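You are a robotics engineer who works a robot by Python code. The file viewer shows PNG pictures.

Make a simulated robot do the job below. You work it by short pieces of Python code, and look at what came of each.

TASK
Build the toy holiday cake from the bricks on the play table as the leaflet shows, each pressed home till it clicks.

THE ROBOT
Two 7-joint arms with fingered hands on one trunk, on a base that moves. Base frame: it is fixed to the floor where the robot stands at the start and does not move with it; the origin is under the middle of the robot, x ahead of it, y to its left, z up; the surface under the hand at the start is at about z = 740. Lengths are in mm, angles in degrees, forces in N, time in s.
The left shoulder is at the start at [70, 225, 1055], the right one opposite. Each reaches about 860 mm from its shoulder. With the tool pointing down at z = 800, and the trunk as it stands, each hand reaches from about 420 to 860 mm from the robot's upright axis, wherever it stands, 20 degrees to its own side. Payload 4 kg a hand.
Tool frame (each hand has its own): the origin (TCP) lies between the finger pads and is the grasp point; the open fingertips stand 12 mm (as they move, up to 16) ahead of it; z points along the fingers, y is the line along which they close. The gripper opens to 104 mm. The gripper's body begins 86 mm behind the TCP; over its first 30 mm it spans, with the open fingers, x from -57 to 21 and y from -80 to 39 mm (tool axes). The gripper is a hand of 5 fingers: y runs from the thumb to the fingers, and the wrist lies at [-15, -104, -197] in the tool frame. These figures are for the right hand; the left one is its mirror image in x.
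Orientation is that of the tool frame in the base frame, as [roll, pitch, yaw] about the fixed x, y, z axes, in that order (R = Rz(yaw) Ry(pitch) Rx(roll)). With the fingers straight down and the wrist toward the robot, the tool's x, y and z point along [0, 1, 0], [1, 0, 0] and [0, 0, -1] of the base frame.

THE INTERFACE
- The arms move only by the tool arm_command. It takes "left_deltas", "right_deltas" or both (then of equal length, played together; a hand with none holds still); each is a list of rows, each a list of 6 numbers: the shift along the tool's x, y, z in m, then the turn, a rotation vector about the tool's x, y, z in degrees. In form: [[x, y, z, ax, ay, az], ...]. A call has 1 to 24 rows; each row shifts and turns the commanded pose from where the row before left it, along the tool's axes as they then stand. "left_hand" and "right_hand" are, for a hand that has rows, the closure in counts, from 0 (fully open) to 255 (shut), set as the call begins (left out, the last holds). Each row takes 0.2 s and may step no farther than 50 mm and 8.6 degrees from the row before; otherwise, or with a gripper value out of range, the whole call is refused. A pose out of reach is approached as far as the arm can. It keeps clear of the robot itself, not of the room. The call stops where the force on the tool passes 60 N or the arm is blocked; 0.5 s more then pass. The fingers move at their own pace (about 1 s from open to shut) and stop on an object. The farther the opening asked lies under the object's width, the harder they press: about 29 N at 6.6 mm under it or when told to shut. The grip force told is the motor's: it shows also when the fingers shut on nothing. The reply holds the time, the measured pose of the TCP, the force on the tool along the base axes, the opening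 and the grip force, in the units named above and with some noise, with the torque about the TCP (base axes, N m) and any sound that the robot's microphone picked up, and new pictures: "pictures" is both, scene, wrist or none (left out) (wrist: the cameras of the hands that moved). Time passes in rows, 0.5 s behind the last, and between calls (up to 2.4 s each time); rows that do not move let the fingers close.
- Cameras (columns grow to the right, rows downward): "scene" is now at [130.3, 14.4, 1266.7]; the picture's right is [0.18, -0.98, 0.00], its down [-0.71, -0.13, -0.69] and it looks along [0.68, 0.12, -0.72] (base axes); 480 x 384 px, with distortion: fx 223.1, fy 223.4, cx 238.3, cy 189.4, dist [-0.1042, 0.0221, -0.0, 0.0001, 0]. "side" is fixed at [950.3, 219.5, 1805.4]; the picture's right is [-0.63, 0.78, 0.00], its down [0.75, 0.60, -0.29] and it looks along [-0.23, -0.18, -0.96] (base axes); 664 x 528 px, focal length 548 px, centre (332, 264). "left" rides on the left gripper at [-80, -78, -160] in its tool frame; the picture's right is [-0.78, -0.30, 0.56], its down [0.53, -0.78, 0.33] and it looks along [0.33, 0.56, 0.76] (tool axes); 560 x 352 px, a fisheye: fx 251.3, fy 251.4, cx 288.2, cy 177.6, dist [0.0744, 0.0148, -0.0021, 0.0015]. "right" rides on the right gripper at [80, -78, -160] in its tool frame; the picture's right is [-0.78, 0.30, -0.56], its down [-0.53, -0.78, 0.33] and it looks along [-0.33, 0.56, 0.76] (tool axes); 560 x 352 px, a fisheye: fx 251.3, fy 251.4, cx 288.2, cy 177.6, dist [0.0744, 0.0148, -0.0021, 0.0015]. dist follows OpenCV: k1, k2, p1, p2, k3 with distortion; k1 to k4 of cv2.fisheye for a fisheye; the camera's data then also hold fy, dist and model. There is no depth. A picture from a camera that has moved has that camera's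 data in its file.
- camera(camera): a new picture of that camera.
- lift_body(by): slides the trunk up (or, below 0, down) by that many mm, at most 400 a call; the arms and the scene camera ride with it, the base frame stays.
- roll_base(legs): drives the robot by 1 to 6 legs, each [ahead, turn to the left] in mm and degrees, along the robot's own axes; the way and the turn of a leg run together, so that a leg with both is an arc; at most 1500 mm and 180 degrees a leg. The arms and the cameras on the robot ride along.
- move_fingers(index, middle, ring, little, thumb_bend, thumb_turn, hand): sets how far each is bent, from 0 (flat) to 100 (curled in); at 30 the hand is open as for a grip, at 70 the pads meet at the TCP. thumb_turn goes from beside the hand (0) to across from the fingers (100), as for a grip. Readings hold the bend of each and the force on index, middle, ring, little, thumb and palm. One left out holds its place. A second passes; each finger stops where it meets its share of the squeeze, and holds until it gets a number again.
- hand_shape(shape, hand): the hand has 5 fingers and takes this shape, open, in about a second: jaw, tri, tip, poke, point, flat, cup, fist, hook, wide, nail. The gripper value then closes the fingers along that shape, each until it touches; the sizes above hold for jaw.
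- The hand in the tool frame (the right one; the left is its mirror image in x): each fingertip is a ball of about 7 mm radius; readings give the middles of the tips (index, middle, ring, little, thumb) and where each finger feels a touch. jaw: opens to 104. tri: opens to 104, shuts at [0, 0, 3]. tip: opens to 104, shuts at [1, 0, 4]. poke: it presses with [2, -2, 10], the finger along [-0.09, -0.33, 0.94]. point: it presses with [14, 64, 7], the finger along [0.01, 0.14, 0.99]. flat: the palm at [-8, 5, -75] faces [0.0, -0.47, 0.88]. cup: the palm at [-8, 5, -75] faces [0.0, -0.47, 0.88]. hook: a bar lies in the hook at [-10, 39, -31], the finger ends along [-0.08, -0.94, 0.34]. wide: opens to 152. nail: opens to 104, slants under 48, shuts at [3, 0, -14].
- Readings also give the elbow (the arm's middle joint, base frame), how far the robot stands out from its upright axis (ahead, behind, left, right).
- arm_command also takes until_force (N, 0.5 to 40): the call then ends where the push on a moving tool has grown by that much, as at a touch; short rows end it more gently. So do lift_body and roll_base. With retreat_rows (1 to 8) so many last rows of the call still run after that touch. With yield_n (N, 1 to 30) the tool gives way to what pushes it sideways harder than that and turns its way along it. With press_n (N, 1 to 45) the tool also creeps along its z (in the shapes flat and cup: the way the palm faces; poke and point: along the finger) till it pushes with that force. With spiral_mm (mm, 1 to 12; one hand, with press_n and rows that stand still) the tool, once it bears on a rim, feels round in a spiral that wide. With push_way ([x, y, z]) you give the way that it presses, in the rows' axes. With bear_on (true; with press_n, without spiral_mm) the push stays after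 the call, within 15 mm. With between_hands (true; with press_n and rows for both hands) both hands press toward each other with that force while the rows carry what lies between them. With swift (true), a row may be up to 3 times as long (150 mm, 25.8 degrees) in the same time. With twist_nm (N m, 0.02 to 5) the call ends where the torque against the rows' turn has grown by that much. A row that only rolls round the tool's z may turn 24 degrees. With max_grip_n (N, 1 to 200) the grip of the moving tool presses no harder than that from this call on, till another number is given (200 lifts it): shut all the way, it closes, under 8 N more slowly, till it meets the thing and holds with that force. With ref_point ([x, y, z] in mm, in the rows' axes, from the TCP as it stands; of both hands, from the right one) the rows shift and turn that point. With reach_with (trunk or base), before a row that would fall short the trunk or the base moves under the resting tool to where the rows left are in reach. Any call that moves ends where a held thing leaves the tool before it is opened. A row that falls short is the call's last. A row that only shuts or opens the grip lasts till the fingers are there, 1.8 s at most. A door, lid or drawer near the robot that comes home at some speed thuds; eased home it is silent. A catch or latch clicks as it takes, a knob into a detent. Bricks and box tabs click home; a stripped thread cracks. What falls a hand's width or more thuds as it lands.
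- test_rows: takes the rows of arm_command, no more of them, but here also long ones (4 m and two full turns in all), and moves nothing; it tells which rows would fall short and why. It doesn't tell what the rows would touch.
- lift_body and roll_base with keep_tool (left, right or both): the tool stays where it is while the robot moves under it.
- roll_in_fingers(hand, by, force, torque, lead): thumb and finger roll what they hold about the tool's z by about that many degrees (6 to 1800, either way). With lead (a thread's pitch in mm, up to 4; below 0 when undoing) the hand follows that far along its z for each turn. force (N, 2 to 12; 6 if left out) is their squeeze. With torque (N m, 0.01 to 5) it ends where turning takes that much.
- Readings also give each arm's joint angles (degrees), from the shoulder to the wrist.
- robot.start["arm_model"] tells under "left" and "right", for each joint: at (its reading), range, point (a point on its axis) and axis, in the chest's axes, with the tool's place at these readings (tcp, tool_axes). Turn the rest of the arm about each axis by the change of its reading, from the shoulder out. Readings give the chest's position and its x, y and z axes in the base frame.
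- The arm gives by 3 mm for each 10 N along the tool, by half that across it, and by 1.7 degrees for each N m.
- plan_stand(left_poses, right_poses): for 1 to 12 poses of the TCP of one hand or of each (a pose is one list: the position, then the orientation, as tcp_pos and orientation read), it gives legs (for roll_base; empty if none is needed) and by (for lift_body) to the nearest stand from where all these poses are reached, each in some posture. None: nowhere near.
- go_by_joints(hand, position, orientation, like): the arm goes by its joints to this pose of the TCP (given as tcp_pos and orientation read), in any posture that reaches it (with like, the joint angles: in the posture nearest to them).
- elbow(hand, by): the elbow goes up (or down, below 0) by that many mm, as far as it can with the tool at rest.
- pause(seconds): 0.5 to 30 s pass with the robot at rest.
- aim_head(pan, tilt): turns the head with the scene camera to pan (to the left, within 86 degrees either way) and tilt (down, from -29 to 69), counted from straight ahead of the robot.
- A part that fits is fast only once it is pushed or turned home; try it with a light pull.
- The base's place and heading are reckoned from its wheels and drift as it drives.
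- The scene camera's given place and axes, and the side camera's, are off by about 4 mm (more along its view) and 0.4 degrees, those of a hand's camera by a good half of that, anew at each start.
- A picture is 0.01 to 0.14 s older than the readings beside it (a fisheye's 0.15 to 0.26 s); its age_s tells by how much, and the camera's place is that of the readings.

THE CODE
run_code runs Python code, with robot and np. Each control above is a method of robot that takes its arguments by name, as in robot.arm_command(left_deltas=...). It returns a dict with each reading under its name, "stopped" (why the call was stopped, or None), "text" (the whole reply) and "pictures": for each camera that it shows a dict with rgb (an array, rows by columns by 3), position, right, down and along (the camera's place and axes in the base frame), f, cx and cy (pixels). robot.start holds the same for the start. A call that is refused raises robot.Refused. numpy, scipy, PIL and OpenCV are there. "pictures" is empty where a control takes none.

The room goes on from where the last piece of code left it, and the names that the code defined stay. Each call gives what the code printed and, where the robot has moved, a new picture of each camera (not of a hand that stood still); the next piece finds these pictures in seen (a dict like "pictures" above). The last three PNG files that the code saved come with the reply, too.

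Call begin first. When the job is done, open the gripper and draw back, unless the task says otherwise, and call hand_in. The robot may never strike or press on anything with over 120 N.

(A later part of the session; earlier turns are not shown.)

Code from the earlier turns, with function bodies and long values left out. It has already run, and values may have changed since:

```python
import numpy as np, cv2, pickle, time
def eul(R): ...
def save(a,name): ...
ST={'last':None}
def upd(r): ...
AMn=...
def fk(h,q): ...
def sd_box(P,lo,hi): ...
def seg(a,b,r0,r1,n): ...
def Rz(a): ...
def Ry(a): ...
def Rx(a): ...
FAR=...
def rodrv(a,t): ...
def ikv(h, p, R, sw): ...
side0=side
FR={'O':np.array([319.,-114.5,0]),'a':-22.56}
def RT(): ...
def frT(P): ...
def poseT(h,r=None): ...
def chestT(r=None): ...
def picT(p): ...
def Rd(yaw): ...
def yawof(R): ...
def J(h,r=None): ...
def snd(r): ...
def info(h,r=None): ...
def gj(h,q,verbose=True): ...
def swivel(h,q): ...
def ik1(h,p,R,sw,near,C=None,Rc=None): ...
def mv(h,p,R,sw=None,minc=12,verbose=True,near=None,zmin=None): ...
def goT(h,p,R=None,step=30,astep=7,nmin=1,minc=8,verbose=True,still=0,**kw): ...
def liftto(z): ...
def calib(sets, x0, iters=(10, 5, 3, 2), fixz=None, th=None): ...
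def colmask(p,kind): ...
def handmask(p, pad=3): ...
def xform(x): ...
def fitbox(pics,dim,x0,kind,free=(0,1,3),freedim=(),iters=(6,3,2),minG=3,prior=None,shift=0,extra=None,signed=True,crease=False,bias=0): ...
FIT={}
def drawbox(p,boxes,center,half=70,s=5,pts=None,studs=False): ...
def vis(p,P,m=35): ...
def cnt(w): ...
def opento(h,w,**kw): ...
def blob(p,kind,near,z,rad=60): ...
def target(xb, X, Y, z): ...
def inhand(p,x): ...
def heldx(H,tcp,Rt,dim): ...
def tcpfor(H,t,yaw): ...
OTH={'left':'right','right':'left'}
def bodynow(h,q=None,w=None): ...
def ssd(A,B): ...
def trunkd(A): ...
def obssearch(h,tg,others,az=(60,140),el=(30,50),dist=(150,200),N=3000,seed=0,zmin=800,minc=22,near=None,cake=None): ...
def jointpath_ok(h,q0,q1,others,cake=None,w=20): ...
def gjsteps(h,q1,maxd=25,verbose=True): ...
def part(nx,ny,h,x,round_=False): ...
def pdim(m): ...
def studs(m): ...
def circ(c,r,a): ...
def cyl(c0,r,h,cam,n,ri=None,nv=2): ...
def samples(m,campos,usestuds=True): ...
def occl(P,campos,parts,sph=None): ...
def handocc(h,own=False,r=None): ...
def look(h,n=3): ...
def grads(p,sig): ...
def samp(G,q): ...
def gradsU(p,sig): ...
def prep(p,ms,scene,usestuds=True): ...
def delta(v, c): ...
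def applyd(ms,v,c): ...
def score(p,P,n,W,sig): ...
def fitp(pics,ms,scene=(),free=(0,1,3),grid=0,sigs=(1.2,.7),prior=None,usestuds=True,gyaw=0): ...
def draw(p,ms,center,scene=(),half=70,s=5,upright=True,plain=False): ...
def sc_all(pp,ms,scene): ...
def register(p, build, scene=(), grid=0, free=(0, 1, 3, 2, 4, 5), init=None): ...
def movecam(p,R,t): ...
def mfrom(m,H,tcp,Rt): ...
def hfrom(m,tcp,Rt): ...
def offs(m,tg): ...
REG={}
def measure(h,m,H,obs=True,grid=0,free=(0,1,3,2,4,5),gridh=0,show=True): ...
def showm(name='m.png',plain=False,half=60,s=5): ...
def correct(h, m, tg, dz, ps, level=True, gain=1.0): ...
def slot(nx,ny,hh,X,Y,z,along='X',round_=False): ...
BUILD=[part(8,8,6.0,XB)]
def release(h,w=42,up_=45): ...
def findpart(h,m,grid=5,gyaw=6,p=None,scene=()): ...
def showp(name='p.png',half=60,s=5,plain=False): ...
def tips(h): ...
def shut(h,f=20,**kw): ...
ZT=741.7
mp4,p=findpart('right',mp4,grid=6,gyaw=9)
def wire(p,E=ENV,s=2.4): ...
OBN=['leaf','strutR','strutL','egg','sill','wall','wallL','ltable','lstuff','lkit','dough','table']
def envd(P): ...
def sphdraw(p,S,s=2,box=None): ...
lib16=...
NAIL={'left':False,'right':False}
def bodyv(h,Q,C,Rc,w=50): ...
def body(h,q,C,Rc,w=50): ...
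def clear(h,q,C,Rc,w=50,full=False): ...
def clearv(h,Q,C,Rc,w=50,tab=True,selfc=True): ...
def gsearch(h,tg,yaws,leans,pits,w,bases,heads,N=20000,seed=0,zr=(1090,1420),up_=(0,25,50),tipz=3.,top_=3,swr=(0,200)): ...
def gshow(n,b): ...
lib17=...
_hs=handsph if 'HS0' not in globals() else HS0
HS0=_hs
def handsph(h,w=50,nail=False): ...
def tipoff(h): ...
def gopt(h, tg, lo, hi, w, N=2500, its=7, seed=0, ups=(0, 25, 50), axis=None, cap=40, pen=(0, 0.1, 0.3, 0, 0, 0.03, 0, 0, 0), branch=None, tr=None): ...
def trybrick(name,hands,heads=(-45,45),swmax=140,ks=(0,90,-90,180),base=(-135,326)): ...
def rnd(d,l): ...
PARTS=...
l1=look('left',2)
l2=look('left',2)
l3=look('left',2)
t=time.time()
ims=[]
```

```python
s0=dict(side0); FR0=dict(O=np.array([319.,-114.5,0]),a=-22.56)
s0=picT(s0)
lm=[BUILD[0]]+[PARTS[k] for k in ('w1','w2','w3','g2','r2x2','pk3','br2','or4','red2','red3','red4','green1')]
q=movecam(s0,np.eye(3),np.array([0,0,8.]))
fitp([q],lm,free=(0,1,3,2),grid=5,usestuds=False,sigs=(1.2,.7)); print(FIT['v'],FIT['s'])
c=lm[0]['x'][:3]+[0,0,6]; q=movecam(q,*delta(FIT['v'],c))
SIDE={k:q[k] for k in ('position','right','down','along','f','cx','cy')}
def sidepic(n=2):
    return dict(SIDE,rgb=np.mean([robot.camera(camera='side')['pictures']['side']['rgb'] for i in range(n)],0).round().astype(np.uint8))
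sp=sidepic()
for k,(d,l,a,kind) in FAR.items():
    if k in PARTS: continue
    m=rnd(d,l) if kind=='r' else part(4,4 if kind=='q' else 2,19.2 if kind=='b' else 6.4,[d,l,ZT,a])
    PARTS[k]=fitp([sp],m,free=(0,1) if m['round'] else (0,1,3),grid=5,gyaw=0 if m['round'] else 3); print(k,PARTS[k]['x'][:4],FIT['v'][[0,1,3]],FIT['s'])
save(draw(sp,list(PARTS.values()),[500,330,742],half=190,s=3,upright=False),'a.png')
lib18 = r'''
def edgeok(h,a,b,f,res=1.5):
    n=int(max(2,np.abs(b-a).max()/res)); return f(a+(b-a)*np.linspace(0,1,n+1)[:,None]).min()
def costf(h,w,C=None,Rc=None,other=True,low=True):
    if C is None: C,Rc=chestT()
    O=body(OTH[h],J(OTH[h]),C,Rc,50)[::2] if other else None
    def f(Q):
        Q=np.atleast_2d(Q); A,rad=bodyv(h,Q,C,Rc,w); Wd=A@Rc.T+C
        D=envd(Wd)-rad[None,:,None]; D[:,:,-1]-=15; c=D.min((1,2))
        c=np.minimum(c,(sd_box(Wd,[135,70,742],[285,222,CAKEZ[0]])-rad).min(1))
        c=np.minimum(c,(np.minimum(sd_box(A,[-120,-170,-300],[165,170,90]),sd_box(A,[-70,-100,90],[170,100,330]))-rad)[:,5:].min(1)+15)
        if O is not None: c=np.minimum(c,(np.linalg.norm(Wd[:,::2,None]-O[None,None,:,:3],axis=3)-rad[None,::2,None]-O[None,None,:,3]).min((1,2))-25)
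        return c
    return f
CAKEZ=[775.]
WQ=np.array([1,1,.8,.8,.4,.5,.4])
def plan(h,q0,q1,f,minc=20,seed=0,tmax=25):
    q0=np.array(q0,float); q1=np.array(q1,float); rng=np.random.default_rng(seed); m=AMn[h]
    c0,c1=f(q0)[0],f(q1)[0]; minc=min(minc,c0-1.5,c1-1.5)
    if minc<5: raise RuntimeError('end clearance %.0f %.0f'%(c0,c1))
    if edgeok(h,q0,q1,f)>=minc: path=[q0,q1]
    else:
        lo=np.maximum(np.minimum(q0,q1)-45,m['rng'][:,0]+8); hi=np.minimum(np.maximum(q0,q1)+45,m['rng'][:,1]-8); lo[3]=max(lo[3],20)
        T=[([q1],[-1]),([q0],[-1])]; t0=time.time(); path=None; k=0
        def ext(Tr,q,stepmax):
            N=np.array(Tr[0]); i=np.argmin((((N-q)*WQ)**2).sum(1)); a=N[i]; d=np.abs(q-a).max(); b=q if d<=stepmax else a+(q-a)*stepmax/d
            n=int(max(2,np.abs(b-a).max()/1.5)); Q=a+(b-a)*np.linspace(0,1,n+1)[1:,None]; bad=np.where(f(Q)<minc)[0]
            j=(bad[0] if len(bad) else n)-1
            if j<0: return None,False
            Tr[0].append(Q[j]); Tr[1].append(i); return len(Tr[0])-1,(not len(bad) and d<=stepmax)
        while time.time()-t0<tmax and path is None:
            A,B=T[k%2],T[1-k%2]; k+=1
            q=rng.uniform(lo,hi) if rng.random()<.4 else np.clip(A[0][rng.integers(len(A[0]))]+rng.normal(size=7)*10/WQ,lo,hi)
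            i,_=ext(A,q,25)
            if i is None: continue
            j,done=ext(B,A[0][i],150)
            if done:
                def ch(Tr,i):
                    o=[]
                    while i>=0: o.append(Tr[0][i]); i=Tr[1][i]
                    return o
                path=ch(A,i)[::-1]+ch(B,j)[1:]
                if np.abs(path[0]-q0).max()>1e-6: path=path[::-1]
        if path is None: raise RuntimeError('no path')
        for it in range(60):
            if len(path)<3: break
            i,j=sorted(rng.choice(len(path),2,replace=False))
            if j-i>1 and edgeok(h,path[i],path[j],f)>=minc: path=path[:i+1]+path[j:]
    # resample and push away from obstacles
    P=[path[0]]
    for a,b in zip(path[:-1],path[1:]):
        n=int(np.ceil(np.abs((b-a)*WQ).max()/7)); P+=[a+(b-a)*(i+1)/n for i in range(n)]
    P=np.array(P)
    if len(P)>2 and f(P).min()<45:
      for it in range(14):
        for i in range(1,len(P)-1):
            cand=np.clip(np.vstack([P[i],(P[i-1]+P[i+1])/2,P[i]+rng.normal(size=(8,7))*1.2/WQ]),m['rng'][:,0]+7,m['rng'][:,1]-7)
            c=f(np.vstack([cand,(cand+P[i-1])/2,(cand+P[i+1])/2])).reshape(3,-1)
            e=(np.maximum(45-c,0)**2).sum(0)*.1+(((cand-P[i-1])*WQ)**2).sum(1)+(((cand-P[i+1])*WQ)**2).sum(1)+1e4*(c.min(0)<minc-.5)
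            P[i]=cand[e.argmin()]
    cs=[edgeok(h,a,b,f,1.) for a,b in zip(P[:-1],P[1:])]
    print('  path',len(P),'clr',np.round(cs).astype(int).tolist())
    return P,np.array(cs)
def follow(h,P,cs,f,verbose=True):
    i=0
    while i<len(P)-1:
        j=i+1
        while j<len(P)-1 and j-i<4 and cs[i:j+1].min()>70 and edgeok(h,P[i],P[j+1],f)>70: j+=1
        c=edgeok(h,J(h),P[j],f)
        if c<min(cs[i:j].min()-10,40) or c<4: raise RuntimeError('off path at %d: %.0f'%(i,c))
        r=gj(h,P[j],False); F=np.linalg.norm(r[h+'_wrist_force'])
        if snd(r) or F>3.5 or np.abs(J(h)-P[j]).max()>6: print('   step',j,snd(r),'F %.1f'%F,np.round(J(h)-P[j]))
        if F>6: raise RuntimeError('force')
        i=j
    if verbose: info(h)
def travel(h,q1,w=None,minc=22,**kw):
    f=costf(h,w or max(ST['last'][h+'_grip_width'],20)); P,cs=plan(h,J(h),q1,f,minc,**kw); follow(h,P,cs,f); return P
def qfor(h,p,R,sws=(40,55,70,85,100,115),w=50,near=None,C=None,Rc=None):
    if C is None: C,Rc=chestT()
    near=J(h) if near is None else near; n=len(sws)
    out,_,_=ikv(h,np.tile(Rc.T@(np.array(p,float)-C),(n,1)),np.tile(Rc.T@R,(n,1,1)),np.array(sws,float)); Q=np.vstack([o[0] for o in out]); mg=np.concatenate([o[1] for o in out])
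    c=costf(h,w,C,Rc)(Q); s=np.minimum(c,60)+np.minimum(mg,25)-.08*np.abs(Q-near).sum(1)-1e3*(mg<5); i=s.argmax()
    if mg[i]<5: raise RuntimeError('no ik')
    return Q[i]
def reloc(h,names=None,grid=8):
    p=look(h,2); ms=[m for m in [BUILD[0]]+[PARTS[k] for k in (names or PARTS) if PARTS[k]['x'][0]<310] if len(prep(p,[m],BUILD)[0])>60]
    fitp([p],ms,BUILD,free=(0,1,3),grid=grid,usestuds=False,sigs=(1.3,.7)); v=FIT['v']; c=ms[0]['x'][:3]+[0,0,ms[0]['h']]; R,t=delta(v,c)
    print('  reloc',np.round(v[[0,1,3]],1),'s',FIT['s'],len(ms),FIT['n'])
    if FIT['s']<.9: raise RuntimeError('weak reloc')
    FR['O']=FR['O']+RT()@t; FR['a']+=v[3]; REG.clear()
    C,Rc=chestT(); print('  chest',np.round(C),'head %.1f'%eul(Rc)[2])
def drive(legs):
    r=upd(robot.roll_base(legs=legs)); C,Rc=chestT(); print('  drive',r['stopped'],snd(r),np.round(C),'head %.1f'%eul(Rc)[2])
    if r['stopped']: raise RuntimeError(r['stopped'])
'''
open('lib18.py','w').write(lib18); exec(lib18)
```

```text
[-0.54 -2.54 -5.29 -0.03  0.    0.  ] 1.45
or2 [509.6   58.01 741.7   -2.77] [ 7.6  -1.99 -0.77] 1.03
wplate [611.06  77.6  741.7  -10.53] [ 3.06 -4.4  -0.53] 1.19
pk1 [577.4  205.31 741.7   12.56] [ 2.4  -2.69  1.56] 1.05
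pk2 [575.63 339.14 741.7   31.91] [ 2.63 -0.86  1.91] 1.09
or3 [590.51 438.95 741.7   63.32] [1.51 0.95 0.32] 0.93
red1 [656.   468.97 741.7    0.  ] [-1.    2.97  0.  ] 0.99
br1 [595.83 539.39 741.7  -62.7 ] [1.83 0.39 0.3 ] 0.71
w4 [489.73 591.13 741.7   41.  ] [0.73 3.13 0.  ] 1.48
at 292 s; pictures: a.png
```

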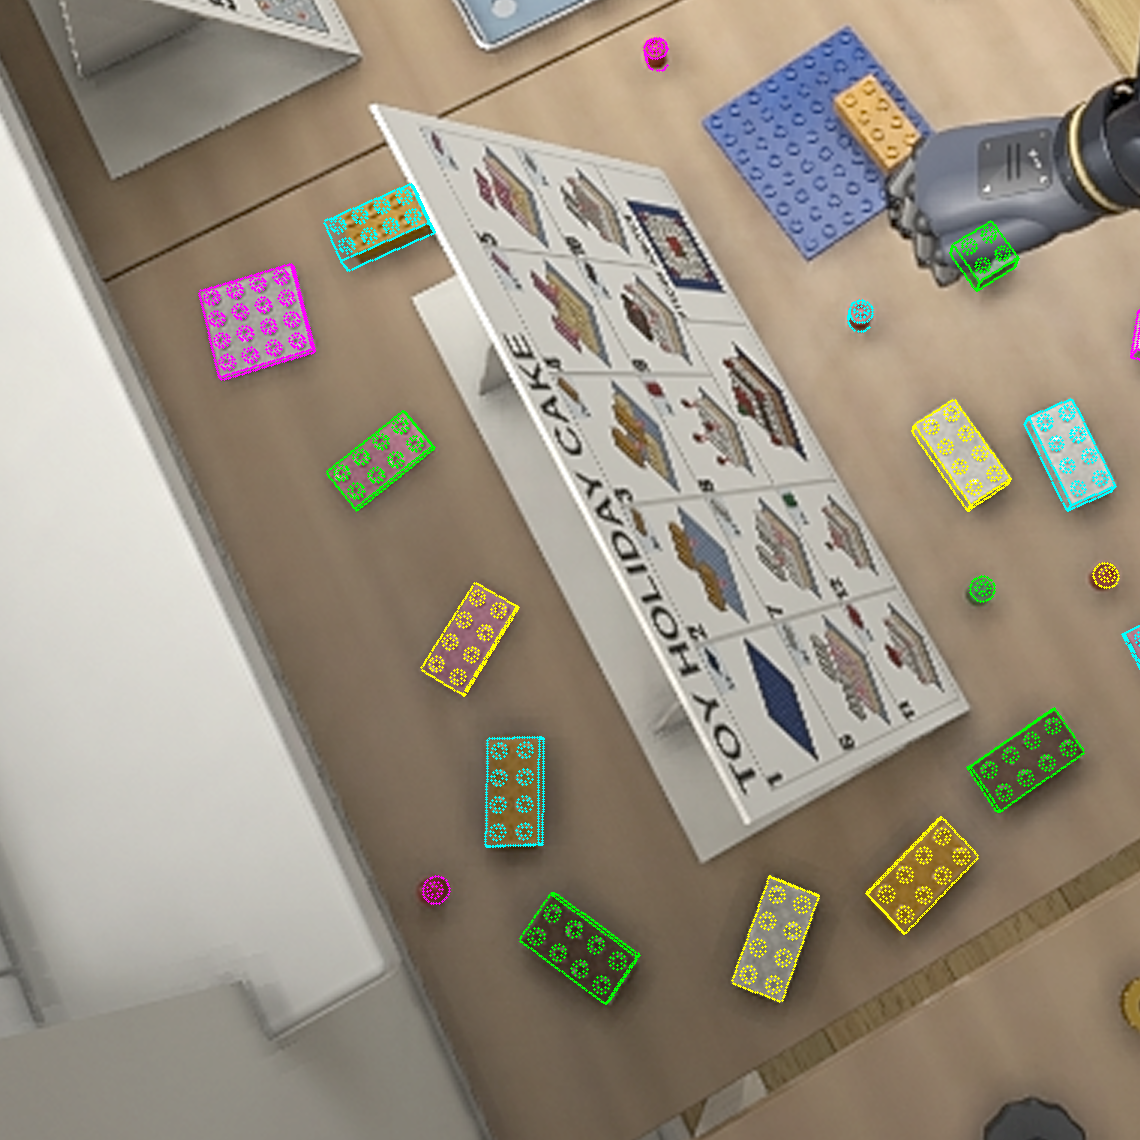

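```python
QPARK={}
for h,s in (('left',1),('right',-1)):
    QPARK[h],mg=ik1(h,[400,390*s,40],Rd(0),75,np.array([70,65,-35,115,75,-95,35]),np.zeros(3),np.eye(3)); print(QPARK[h],mg)
    travel(h,QPARK[h])
drive([[0,14.3],[196,0]])
def viewfront(h):
    s=1 if h=='left' else -1
    q=qfor(h,[230,400 if h=='left' else 40,1020],Rd(-25*s)); travel(h,q)
viewfront('right'); reloc('right')
```

```text
[ 13.44 101.61  26.69 115.95 100.74 -87.76  30.68] 27.23625708458657
  path 13 clr [125, 119, 118, 120, 129, 146, 175, 216, 257, 277, 253, 229]
l T [ 152.8  610.5 1369.9] yaw -14.5 tilt [0.1 0. ] F [-0.6  0.5 -0.6] w 48.9 gf 0.0 q [ 14 102  25 116 101 -87  30] clr 386 lkit 4 stop None []
[ 13.3  101.62  26.88 115.99 100.75 -87.8   30.76] 27.204525720315047
  path 10 clr [252, 263, 274, 282, 289, 277, 262, 246, 228]
r T [ -42.5 -146.3 1374.7] yaw -14.2 tilt [0.1 0. ] F [-0.2  0.4 -0.2] w 50.3 gf 0.1 q [ 14 101  26 116 101 -88  30] clr 619 table 0 stop None []
  drive None [] [-132.  334. 1334.] head 0.6
  path 9 clr [221, 218, 217, 207, 191, 169, 142, 113]
r T [ 229.1   40.7 1030.7] yaw 25.0 tilt [-0.1 -0.3] F [ 0.4 -0.4  1.3] w 50.3 gf 0.0 q [-37  70  17 139  52 -53  19] clr 187 leaf 56 stop None []
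  reloc [ 0.8  4.3 -0.2] s 1.25 12 [1836]
  chest [-134.  328. 1344.] head 0.7
at 307 s; pictures: scene, right, left, side
```

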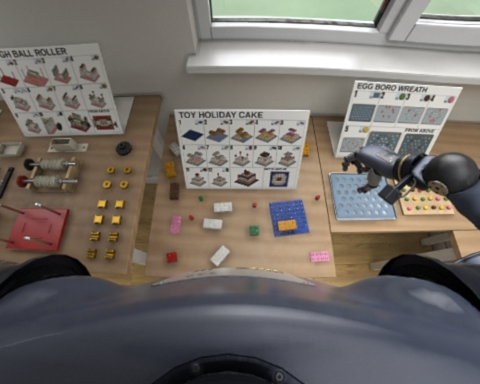

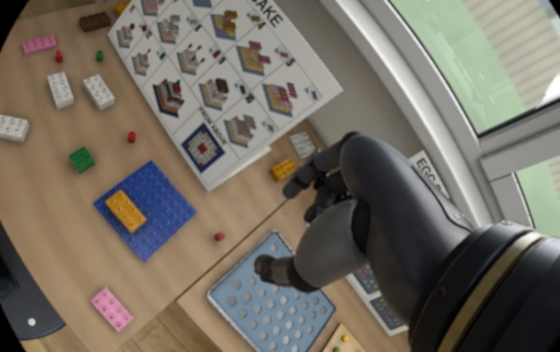

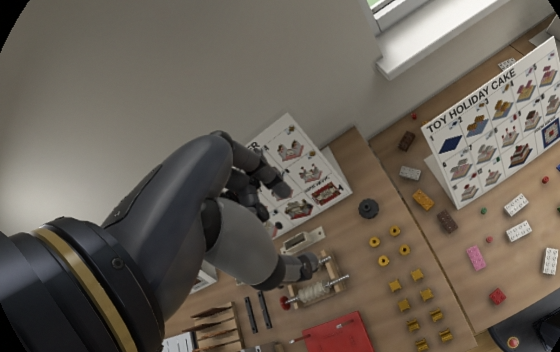

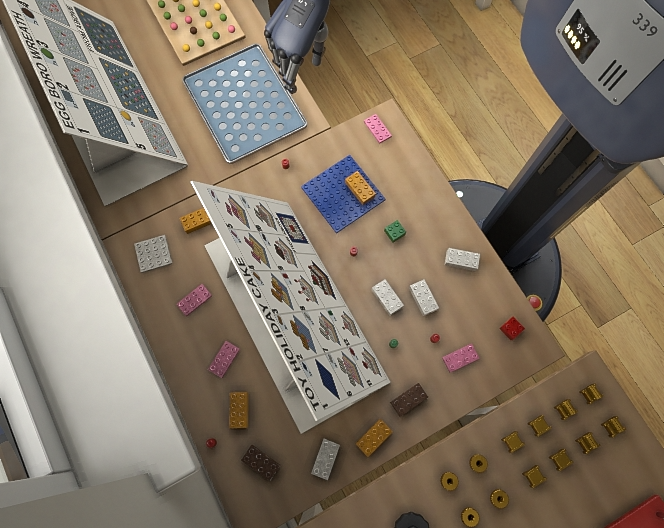

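```python
lib19 = r'''
def gjw(h,q,C,Rc):
    p,R,_,_=fk(h,q)
    r=upd(robot.go_by_joints(hand=h,position=[float(x) for x in frT(C+Rc@p)],orientation=[float(x) for x in eul(RT()@Rc@R)],like=[float(x) for x in q]))
    if r['stopped']: info(h); raise RuntimeError(r['stopped'])
    return r
def follow(h,P,cs,w,C,Rc,verbose=True):
    i=0; f=costf(h,w,C,Rc); log=[]
    while i<len(P)-1:
        j=i+1
        while j<len(P)-1 and j-i<4 and cs[i:j+1].min()>70 and edgeok(h,P[i],P[j+1],f)>70: j+=1
        r=gjw(h,P[j],C,Rc); F=np.linalg.norm(r[h+'_wrist_force']); c=costf(h,w)(J(h))[0]; log.append(int(c))
        if snd(r) or F>3.5 or np.abs(J(h)-P[j]).max()>8: print('   step',j,snd(r),'F %.1f'%F,np.round(J(h)-P[j]),'dz chest %.0f'%(chestT()[0][2]-C[2]))
        if F>6: raise RuntimeError('force')
        if c<min(f(P[j])[0]-12,25): raise RuntimeError('off path at %d: %.0f'%(j,c))
        i=j
    if verbose: print('  real clr',log); info(h)
def travel(h,q1,w=None,minc=22,**kw):
    w=w or max(ST['last'][h+'_grip_width'],20); C,Rc=chestT()
    f=costf(h,w,C,Rc); P,cs=plan(h,J(h),q1,f,minc,**kw); follow(h,P,cs,w,C,Rc); return P
def graspplan(h,name,k,lean=(-35,35),pit=(-5,5),sw=(10,130),z=None,head=None,branch=None,dyaw=4,sl=None,gz=12,seed=0,ups=(0,25,50)):
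    m=PARTS[name]; C,Rc=chestT(); hd=eul(Rc)[2]; yaw=(m['x'][3]+k+180)%360-180
    w=(78 if (k in (0,180) and m['nx']==4) else 48) if not m['round'] else 34
    sl=sl if sl is not None else (0 if m['round'] else (14 if w==48 and m['nx']==4 else 6))
    z=z or (C[2],C[2]); head=head or (hd,hd)
    b=gopt(h,[m['x'][0],m['x'][1],ZT+gz],[yaw-dyaw,lean[0],pit[0],sw[0],z[0],head[0],-sl,C[0],C[1]],[yaw+dyaw,lean[1],pit[1],sw[1],z[1],head[1],sl,C[0],C[1]],w,pen=(0,.1,.4,0,0,.03,.15,0,0),branch=branch,seed=seed,ups=ups)
    b['name']=name; b['m']=m; gshow(name+' sl%d'%b['slide'],b); return b
def qup(b,u):
    C,Rc=chestT(); return ik1(b['h'],b['p']+[0,0,u],b['R'],b['sw'],b['q'],C,Rc)[0]
def tolift(z):
    C,Rc=chestT()
    for h in ('left','right'):
        zz=np.linspace(C[2],z,12); c=clearv(h,np.tile(J(h),(12,1)),np.c_[np.tile(C[:2],(12,1)),zz],Rc,60,tab=False,selfc=False)
        if c.min()<min(25,c[0]-2): raise RuntimeError('lift would hit %s %s'%(h,np.round(c)))
    liftto(z)
def toturn(hd):
    C,Rc=chestT(); h0=eul(Rc)[2]
    for h in ('left','right'):
        c=clearv(h,np.tile(J(h),(20,1)),np.tile(C,(20,1)),rodrv(np.array([0,0,1.]),np.radians(np.linspace(h0,hd,20))),60,tab=False,selfc=False)
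        if c.min()<40: raise RuntimeError('turn would hit %s %s'%(h,np.round(c)))
    drive([[0,float(hd-h0)]])
def hover(b,u=45):
    h=b['h']; opento(h,b['w']); P=travel(h,qup(b,u),b['w']); b['path']=P
    m1,p=findpart(h,b['m'],grid=4,gyaw=3); showp(); b['m1']=m1; return m1
def grab(b,f=20,u=45):
    h=b['h']; m,m1=b['m'],b['m1']; dy=0 if m['round'] else m1['x'][3]-m['x'][3]
    p=m1['x'][:3]+Rz(dy)@(b['p']-m['x'][:3]); R=Rz(dy)@b['R']
    goT(h,p+[0,0,12],R,step=8,verbose=False,minc=6); r=goT(h,p,R,step=4,until_force=5,minc=6)
    if r['stopped']: raise RuntimeError('touched')
    shut(h,f); b['H']=hfrom(m1,*poseT(h))
    r=goT(h,poseT(h)[0]+[0,0,u],R,step=8,minc=6)
    q=look(h,2); mm=mfrom(m1,b['H'],q['tcp'],q['Rt']); findpart(h,mm,grid=2.5,gyaw=3,p=q); showp('h.png')
'''
open('lib19.py','w').write(lib19); exec(lib19)
for br in (-1,1): graspplan('right','or2',90,z=(1090,1350),branch=br)
b=graspplan('right','or2',90,z=(1150,1350),branch=-1,lean=(-15,15),sl=4)
```

```text
or2 sl0 r yaw 83 w 48 clr 40 vert 22 q [ 50  24 -27  38  73 -78 -94] head 1 [-134  328 1189] sw 39 lean -6 pit 0
or2 sl0 r yaw 84 w 48 clr 40 vert 22 q [  49   21  -18   37 -115   80   83] head 1 [-134  328 1195] sw 30 lean -6 pit 0
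or2 sl0 r yaw 83 w 48 clr 40 vert 22 q [  57   26  -58   29  101  -67 -100] head 1 [-134  328 1217] sw 67 lean -6 pit 0
at 307 s; pictures: none, as the robot has not moved
```

```python
travel('right',qfor('right',[300,20,1150],Rd(50),near=np.array([50,40,-40,90,70,-80,-30])))
tolift(1170)
b=graspplan('right','or2',90,branch=-1,lean=(-12,12),sl=3,sw=(30,80))
hover(b)
```

```text
path 9 clr [112, 128, 142, 155, 167, 178, 185, 194]
  real clr [166, 204]
r T [ 299.3   20.3 1149.7] yaw 50.2 tilt [ 0.1 -0.2] F [-0.6  0.1  1. ] w 50.3 gf 0.0 q [ 14  61   5 121  86 -85 -18] clr 207 leaf 58 stop None []
or2 sl0 r yaw 83 w 48 clr 40 vert 22 q [ 52  28 -39  42  84 -75 -91] head 1 [-134  327 1171] sw 51 lean -6 pit 0
  path 10 clr [92, 70, 55, 44, 42, 44, 51, 48, 34]
  real clr [70, 54, 43, 43, 50, 54, 48, 33]
r T [507.3  59.5 801.8] yaw 83.4 tilt [ 0.2 -5.7] F [-1.  -0.4  0.3] w 48.0 gf 0.1 q [ 53  31 -35  50  81 -80 -84] clr 58 egg 19 stop None []
  part [507.3  54.4 741.7  -3.7] moved [-2.3 -3.6 -1. ] s 0.53 [353]
at 322 s; pictures: scene, right, left, side, p.png
```

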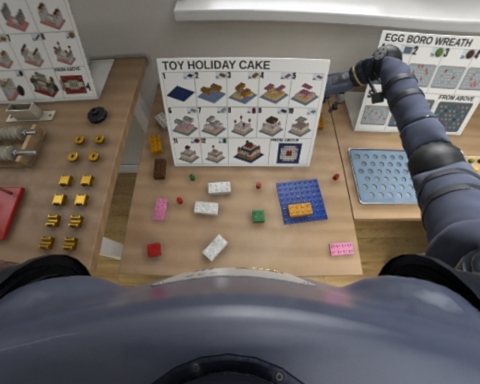

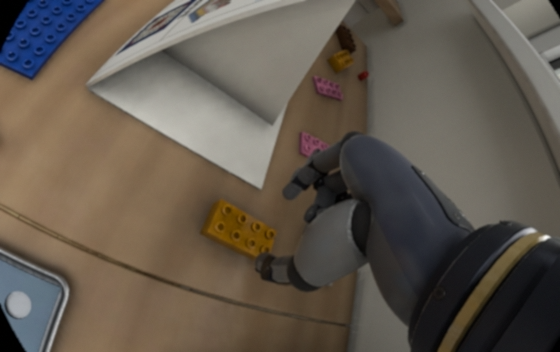

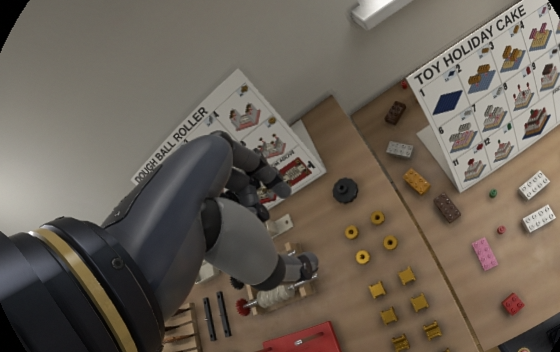

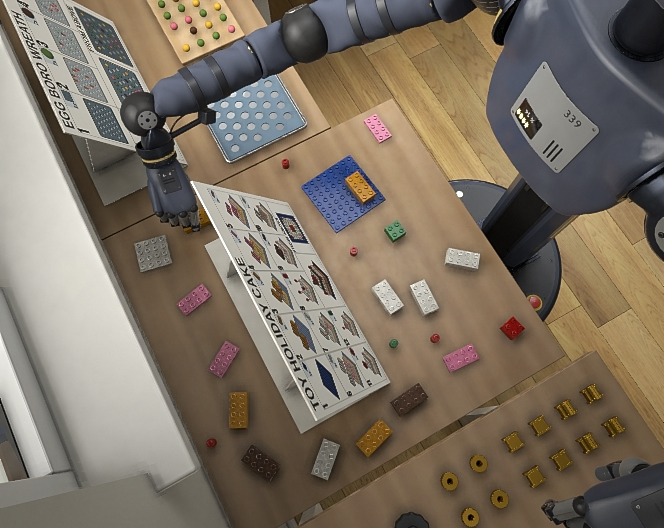

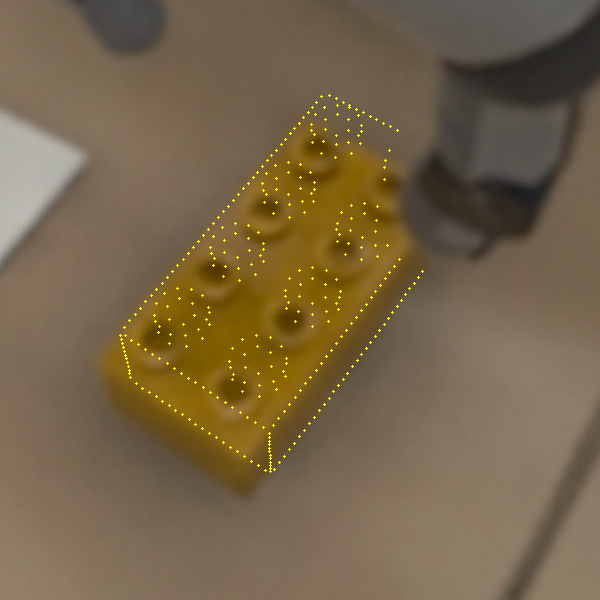

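```python
m1,p=findpart('right',b['m'],grid=10,gyaw=3,p=ST['fp'][0]); showp(); b['m1']=m1
assert FIT['s']>.8
grab(b)
```

```text
part [500.6  54.7 741.7  -3.4] moved [-9.  -3.3 -0.7] s 0.88 [370]
r T [502.3  54.  758.4] yaw 82.3 tilt [-0.4 -6.2] F [-0.1  0.3  0.6] w 48.0 gf 0.0 q [ 49  30 -34  47  81 -76 -88] clr 43 egg 19 stop None []
r T [502.3  53.8 758.4] yaw 82.3 tilt [-0.4 -6.2] F [-0.1 -0.1  0.3] w 26.5 gf 20.7 q [ 49  30 -34  47  81 -76 -88] clr 43 egg 19 stop None []
  tips [[-0.3, 21.6, 3.7], [-0.4, -20.3, 3.2]] [14.4, 0.0, 0.0, 0.1, 14.3, 0.0]
r T [502.   53.7 802.7] yaw 82.4 tilt [ 0.1 -5.7] F [-0.1  0.5 -0.6] w 24.2 gf 20.0 q [ 51  32 -36  53  82 -80 -82] clr 61 egg 20 stop None []
  part [501.2  57.  785.7  -4.9] moved [ 1.1  2.3 -1.7] s 0.81 [227]
at 328 s; pictures: scene, right, side, p.png, h.png
```

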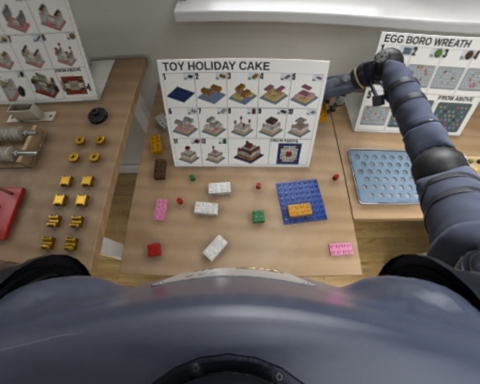

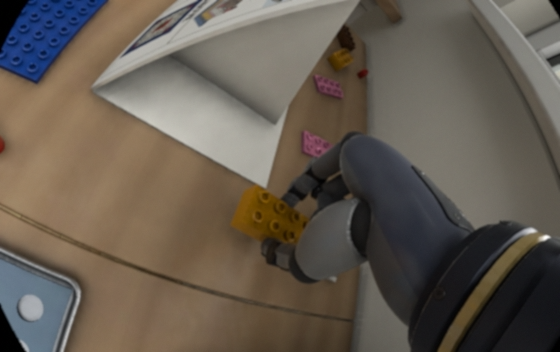

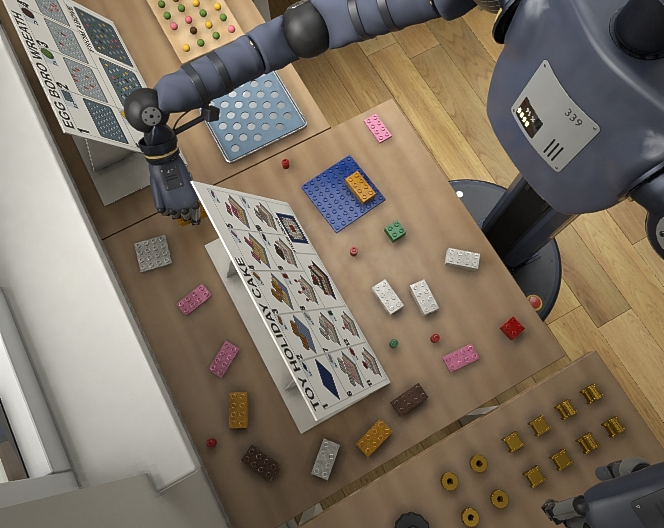

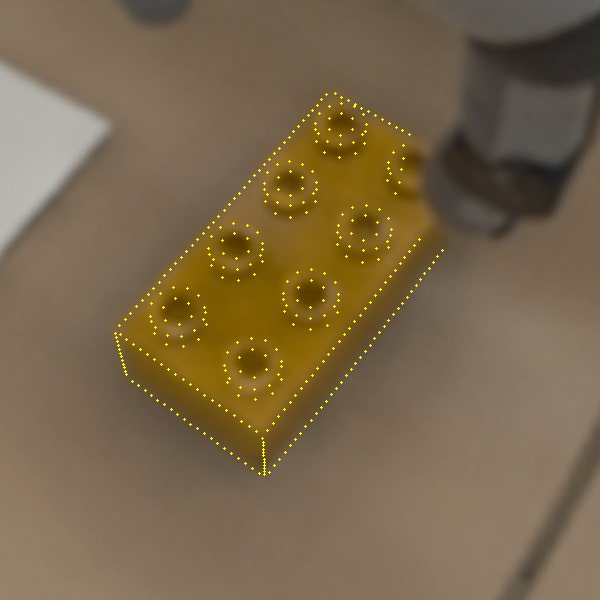

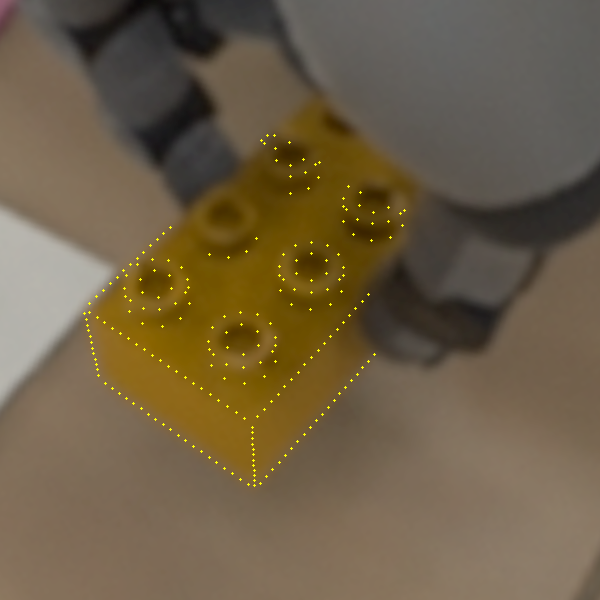

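```python
lib20 = r'''
HELD={'left':None,'right':None}
if 'HS1' not in globals(): HS1=handsph
def handsph(h,w=50,nail=False):
    S=HS1(h,w,nail)
    return S if HELD[h] is None else np.vstack([S,HELD[h]])
def sethold(h,m,H):
    P=studs(m).astype(float); P[:,2]=m['h']/2+1; HELD[h]=np.c_[P@H[0].T+H[1],np.full(len(P),12.9 if m['h']>10 else 11.)]
def putplan(h,m,H,spot,yaws,zs=None,u=45):
    C,Rc=chestT(); best=None
    for z in (zs or [C[2]]):
      for yw in yaws:
        p,R=tcpfor(H,[spot[0],spot[1],ZT],yw); Cz=np.r_[C[:2],z]
        try: q=qfor(h,p+[0,0,u],R,C=Cz,Rc=Rc)
        except RuntimeError: continue
        sw=swivel(h,q); q2,mg=ik1(h,p,R,sw,q,Cz,Rc); mg=min(mg,np.minimum(q-AMn[h]['rng'][:,0],AMn[h]['rng'][:,1]-q).min())
        c=min(clearv(h,q2,Cz,Rc,50)[0],costf(h,50,Cz,Rc)(q)[0]+25); s=min(c,35)+min(mg,20)-.03*np.abs(q-J(h)).sum()-.02*abs(z-C[2])
        if mg>7 and (best is None or s>best['s']): best=dict(s=s,q=q,p=p,R=R,z=z,yaw=yw,c=c,mg=mg)
    if best is None: raise RuntimeError('no put pose')
    print('  put',spot,'yaw',best['yaw'],'hand yaw %.0f'%yawof(best['R']),'z %.0f clr %.0f mg %.0f'%(best['z'],best['c'],best['mg']),np.round(best['q'])); return best
def putdown(h,name,m,H,pl,w):
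    travel(h,pl['q'],w)
    goT(h,pl['p']+[0,0,7],pl['R'],step=10,verbose=False)
    r=goT(h,pl['p']-[0,0,6],pl['R'],step=1.5,until_force=2.5)
    m0=mfrom(m,H,*poseT(h)); m0['x'][2]=ZT; m0['x'][4:]=0
    opento(h,w); HELD[h]=None; goT(h,poseT(h)[0]+[0,0,45],step=9)
    PARTS[name],p=findpart(h,m0,grid=5,gyaw=6); showp()
'''
open('lib20.py','w').write(lib20); exec(lib20)
b['H']=hfrom(ST['fp'][1],*poseT('right')); sethold('right',b['m1'],b['H'])
travel('right',qfor('right',[280,40,930],b['R']),48)
pl=putplan('right',b['m1'],b['H'],(72,135),[0,180,-20,160],zs=[1200,1250,1300,1350])
tolift(pl['z']); pl=putplan('right',b['m1'],b['H'],(72,135),[pl['yaw']])
putdown('right','or2',b['m1'],b['H'],pl,48)
```

```text
path 9 clr [26, 58, 51, 45, 45, 48, 58, 83]
  real clr [59, 57, 50, 44, 48, 59, 83, 107]
r T [279.2  40.8 930.2] yaw 83.3 tilt [-0.1 -6. ] F [-0.2  1.2  0.2] w 24.7 gf 20.0 q [ 31  80 -33 118 108 -65 -57] clr 107 leaf 66 stop None []
  put (72, 135) yaw 0 hand yaw 87 z 1300 clr 53 mg 19 [-21.  65. -39. 125.  57. -31. -54.]
  put (72, 135) yaw 0 hand yaw 87 z 1296 clr 53 mg 19 [-23.  65. -37. 125.  57. -32. -54.]
  path 11 clr [150, 140, 135, 126, 100, 79, 62, 49, 45, 28]
  real clr [126, 79, 61, 49, 46, 27]
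r T [ 72.6 131.1 803.3] yaw 87.4 tilt [-0.3 -6.4] F [-0.   1.1 -0.3] w 23.8 gf 20.0 q [-22  65 -39 125  56 -31 -53] clr 103 table 60 stop None []
r T [ 73.4 132.1 757.5] yaw 87.4 tilt [-0.7 -6.3] F [ 0.6 -0.8  0.7] w 23.8 gf 20.3 q [-18  60 -44 116  61 -29 -62] clr 57 table 65 stop stopped in row 8 (right hand): the force on the tool changed by as much as was asked; the commanded pose now lies on the row's line, as far along as the tool got ["stopped in row 8 (right hand): the force on the tool changed by as much as was asked; the commanded pose now lies on the row's line, as far along as the tool got"]
r T [ 73.9 133.5 802.3] yaw 87.4 tilt [-0.7 -6.2] F [0.3 0.1 0. ] w 47.3 gf 0.1 q [-20  66 -40 124  57 -30 -54] clr 110 table 58 stop None []
  part [ 71.5 131.2 741.7   3.1] moved [-1.  -4.1  3.1] s 0.93 [370]
at 351 s; pictures: scene, right, left, side, p.png
```

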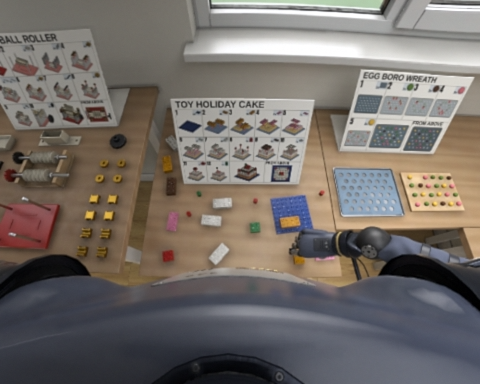

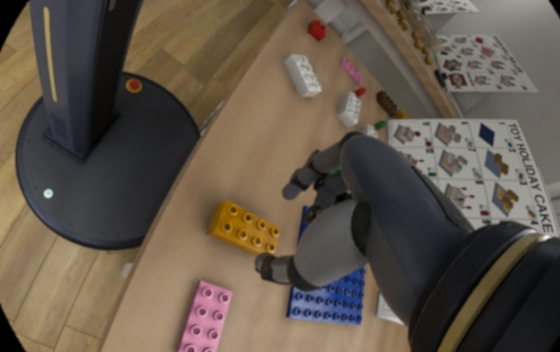

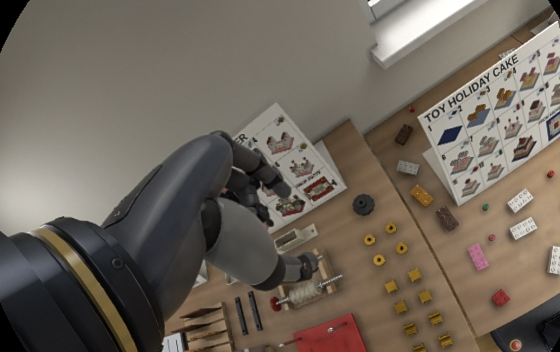

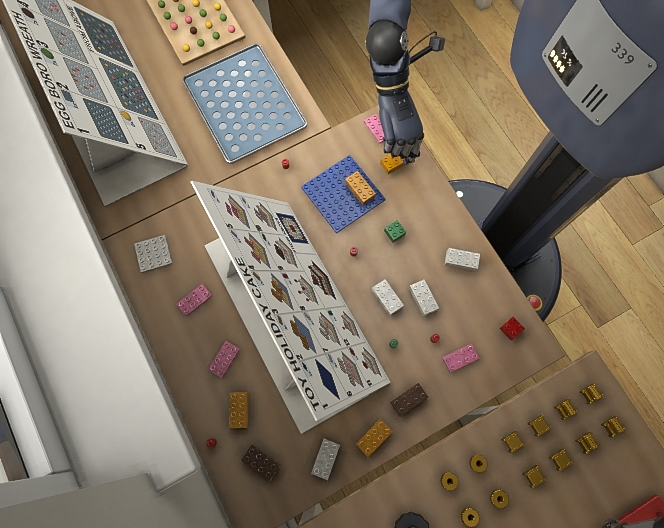

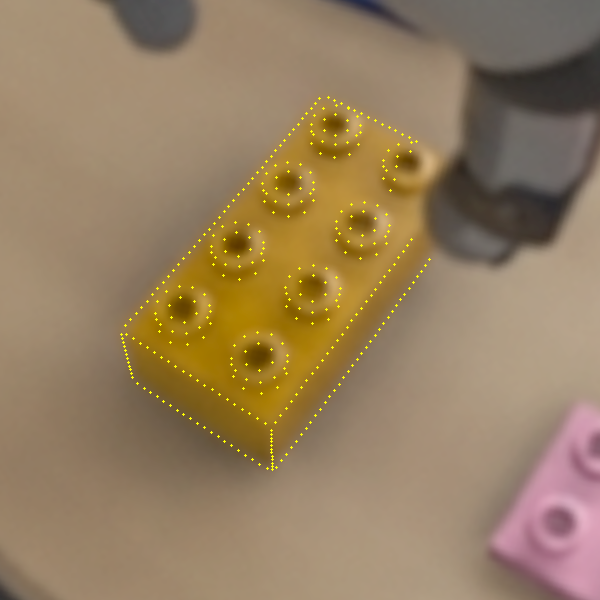

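```python
lib21 = r'''
if 'ENV0' not in globals(): ENV0=envd
EXTRA=[]
def setextra(skip=(),near=None,rad=170):
    EXTRA.clear()
    for k,m in list(PARTS.items())+[('b%d'%i,m) for i,m in enumerate(BUILD)]:
        if k in skip or (near is not None and np.linalg.norm(m['x'][:2]-np.array(near)[:2])>rad): continue
        EXTRA.append((*xform(m['x']),pdim(m)+[0,0,4.1]))
OBN=['leaf','strutR','strutL','egg','sill','wall','wallL','ltable','lstuff','lkit','dough','parts','table']
def envd(P):
    D=ENV0(P); e=np.full(P.shape[:-1],500.); k=P[...,2]<CAKEZ[0]+75
    if k.any() and EXTRA:
        Pk=P[k]; ek=e[k]
        for R,t,dim in EXTRA: ek=np.minimum(ek,2.5*(sd_box((Pk-t)@R,np.r_[-dim[:2]/2,0],np.r_[dim[:2]/2,dim[2]])-8)+8+10)
        e[k]=ek
    return np.concatenate([D[...,:-1],e[...,None],D[...,-1:]],-1)
'''
open('lib21.py','w').write(lib21); exec(lib21)
travel('right',qfor('right',[150,-20,1000],Rd(50))); travel('right',QPARK['right'])
setextra(['br2'],PARTS['br2']['x'])
for k in (0,90,-90): graspplan('left','br2',k,z=(1200,1400),branch=-1)
setextra(['br2','or4'],PARTS['or4']['x'])
graspplan('left','or4',0,z=(1200,1400),dyaw=8,sl=8,branch=-1)
```

```text
path 11 clr [35, 46, 52, 69, 88, 110, 131, 144, 158, 170]
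  real clr [47, 53, 70, 89, 157, 184]
r T [ 150.1  -18.7 1002.3] yaw 50.2 tilt [ 0.  -0.2] F [0.4 0.7 0.1] w 47.3 gf 0.0 q [-48  47  46 135  87 -72 -41] clr 264 leaf 56 stop None []
  path 10 clr [183, 184, 187, 191, 196, 200, 203, 206, 214]
  real clr [195, 211, 223]
r T [ 269.4  -55.4 1340.7] yaw 0.8 tilt [0.  0.1] F [-0.8  0.3 -1.1] w 47.3 gf 0.0 q [ 15 101  25 117 100 -88  31] clr 397 leaf 58 stop None []
br2 sl-6 l yaw 1 w 78 clr 25 vert 25 q [ 32  50 -89  95 -13 -44 101] head 1 [-134  328 1329] sw 96 lean -3 pit -5
br2 sl14 l yaw 91 w 48 clr 22 vert 22 q [ 16  12 -45  63 -10 -90 131] head 1 [-134  328 1398] sw 34 lean -1 pit -1
br2 sl-14 l yaw -87 w 48 clr 20 vert 20 q [  72   60 -115  102   99  -25  -63] head 1 [-134  328 1217] sw 112 lean 9 pit 5
or4 sl-8 l yaw 7 w 78 clr 16 vert 16 q [ 31  32 -71  72   1 -53  70] head 1 [-134  328 1356] sw 73 lean 13 pit 0
at 362 s; pictures: scene, right, side
```

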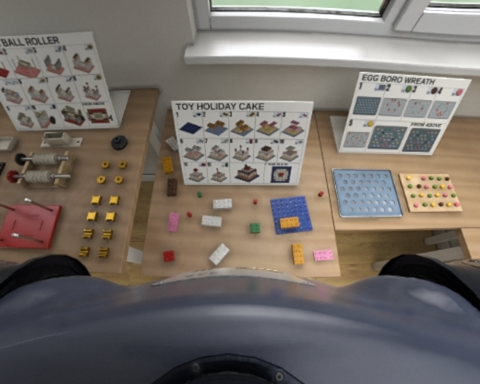

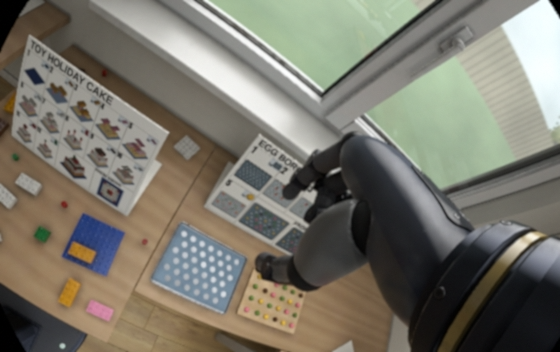

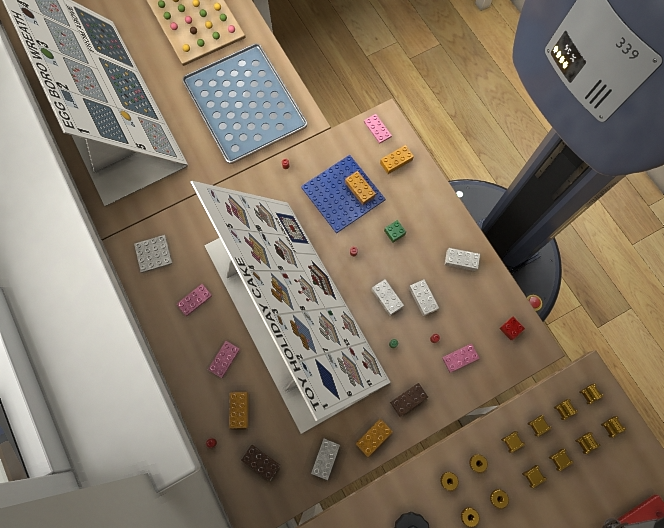

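```python
setextra(['br2'],PARTS['br2']['x'])
b=graspplan('left','br2',0,branch=-1,sw=(40,100),pit=(-3,3))
def hover(b,u=45):
    h=b['h']; opento(h,b['w']); P=travel(h,qup(b,u),b['w']); b['path']=P
    m1,p=findpart(h,b['m'],grid=6.3,gyaw=3); showp(); b['m1']=m1; return m1
hover(b)
```

```text
br2 sl-6 l yaw 1 w 78 clr 23 vert 23 q [  4  43 -45 100  -2 -46  61] head 1 [-134  328 1307] sw 64 lean -1 pit -3
  path 11 clr [218, 236, 183, 137, 110, 84, 53, 41, 40, 25]
  real clr [136, 84, 53, 39, 42, 24]
l T [303.6 567.4 800.8] yaw 0.8 tilt [-3.1 -1.2] F [ 0.1 -0.4  0.3] w 79.0 gf 0.1 q [  2  44 -40 108   2 -52  56] clr 24 leaf 54 stop None []
  part [303.7 571.2 741.7   5. ] moved [ 0.1 -2.4  0.4] s 0.92 [386]
at 369 s; pictures: scene, left, side, p.png
```

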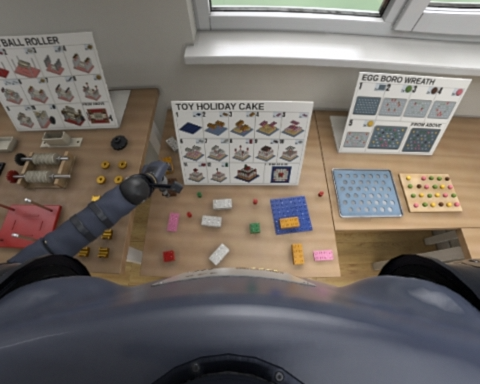

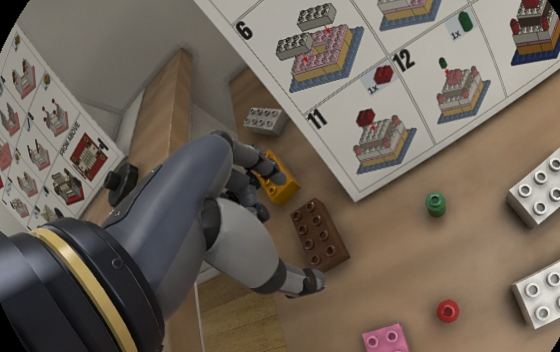

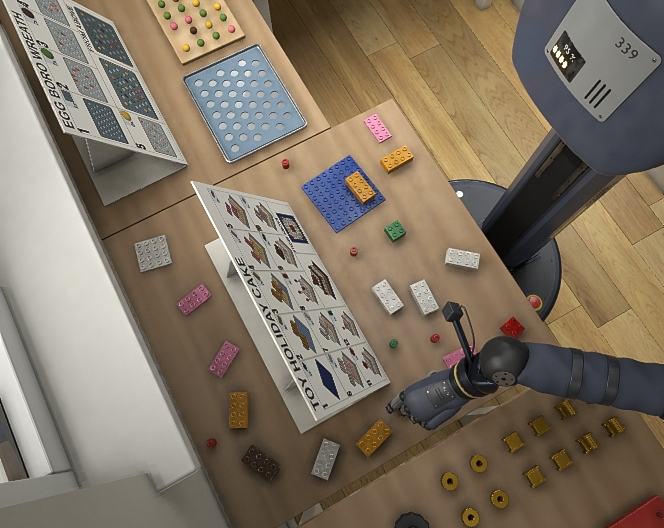

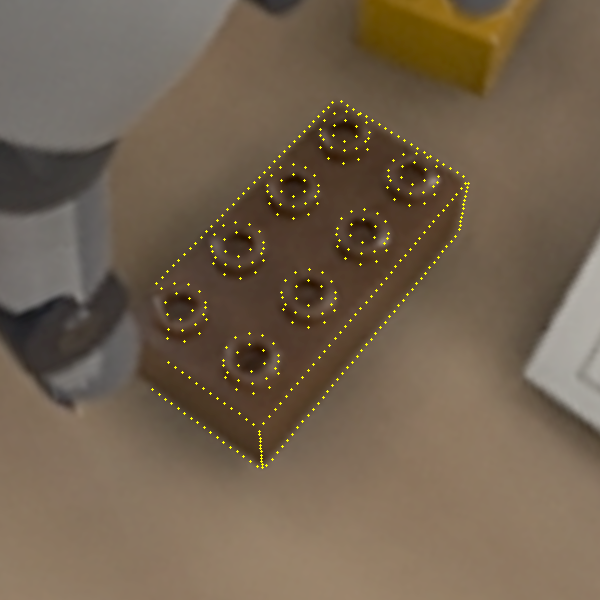

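```python
def took(b):
    h=b['h']; b['H']=hfrom(ST['fp'][1],*poseT(h)); sethold(h,b['m1'],b['H']); print('  held w',ST['last'][h+'_grip_width'],ST['last'][h+'_finger forces'])
grab(b); took(b)
setextra(['br2'],(90,475))
pl=putplan('left',b['m1'],b['H'],(85,478),[0,-15,-30,15],zs=[1307,1350,1400])
print(clear('left',J('left'),*chestT(),70,True))
```

```text
l T [302.3 565.3 755. ] yaw 0.9 tilt [-3.1 -1.1] F [-0.3  0.1 -0.7] w 79.0 gf 0.1 q [  1  41 -41 102  -1 -47  57] clr 20 leaf 53 stop None []
l T [302.4 565.1 755. ] yaw 0.9 tilt [-3.1 -1.1] F [-0.1 -0.   0.2] w 55.2 gf 19.9 q [  1  41 -41 102  -1 -47  57] clr 20 leaf 54 stop None []
  tips [[0.9, 37.4, 3.9], [0.0, -36.0, 3.4]] [19.7, 0.0, 0.0, 0.0, 19.7, 0.1]
l T [302.3 563.9 800.3] yaw 1.1 tilt [-2.8 -1.3] F [ 0.4  0.1 -0.3] w 54.8 gf 19.8 q [  2  44 -39 110   3 -54  56] clr 24 leaf 56 stop None []
  part [301.6 570.  786.8   6.2] moved [-2.1 -0.1  1. ] s 1.03 [184]
  held w 54.8 [19.8, 0.0, 0.0, 0.0, 19.7, 0.0]
  put (85, 478) yaw -30 hand yaw -35 z 1350 clr 53 mg 26 [-17.  51. -56. 118. -22. -33.  52.]
(22.0, 'leaf', 54)
at 376 s; pictures: scene, left, side, h.png
```

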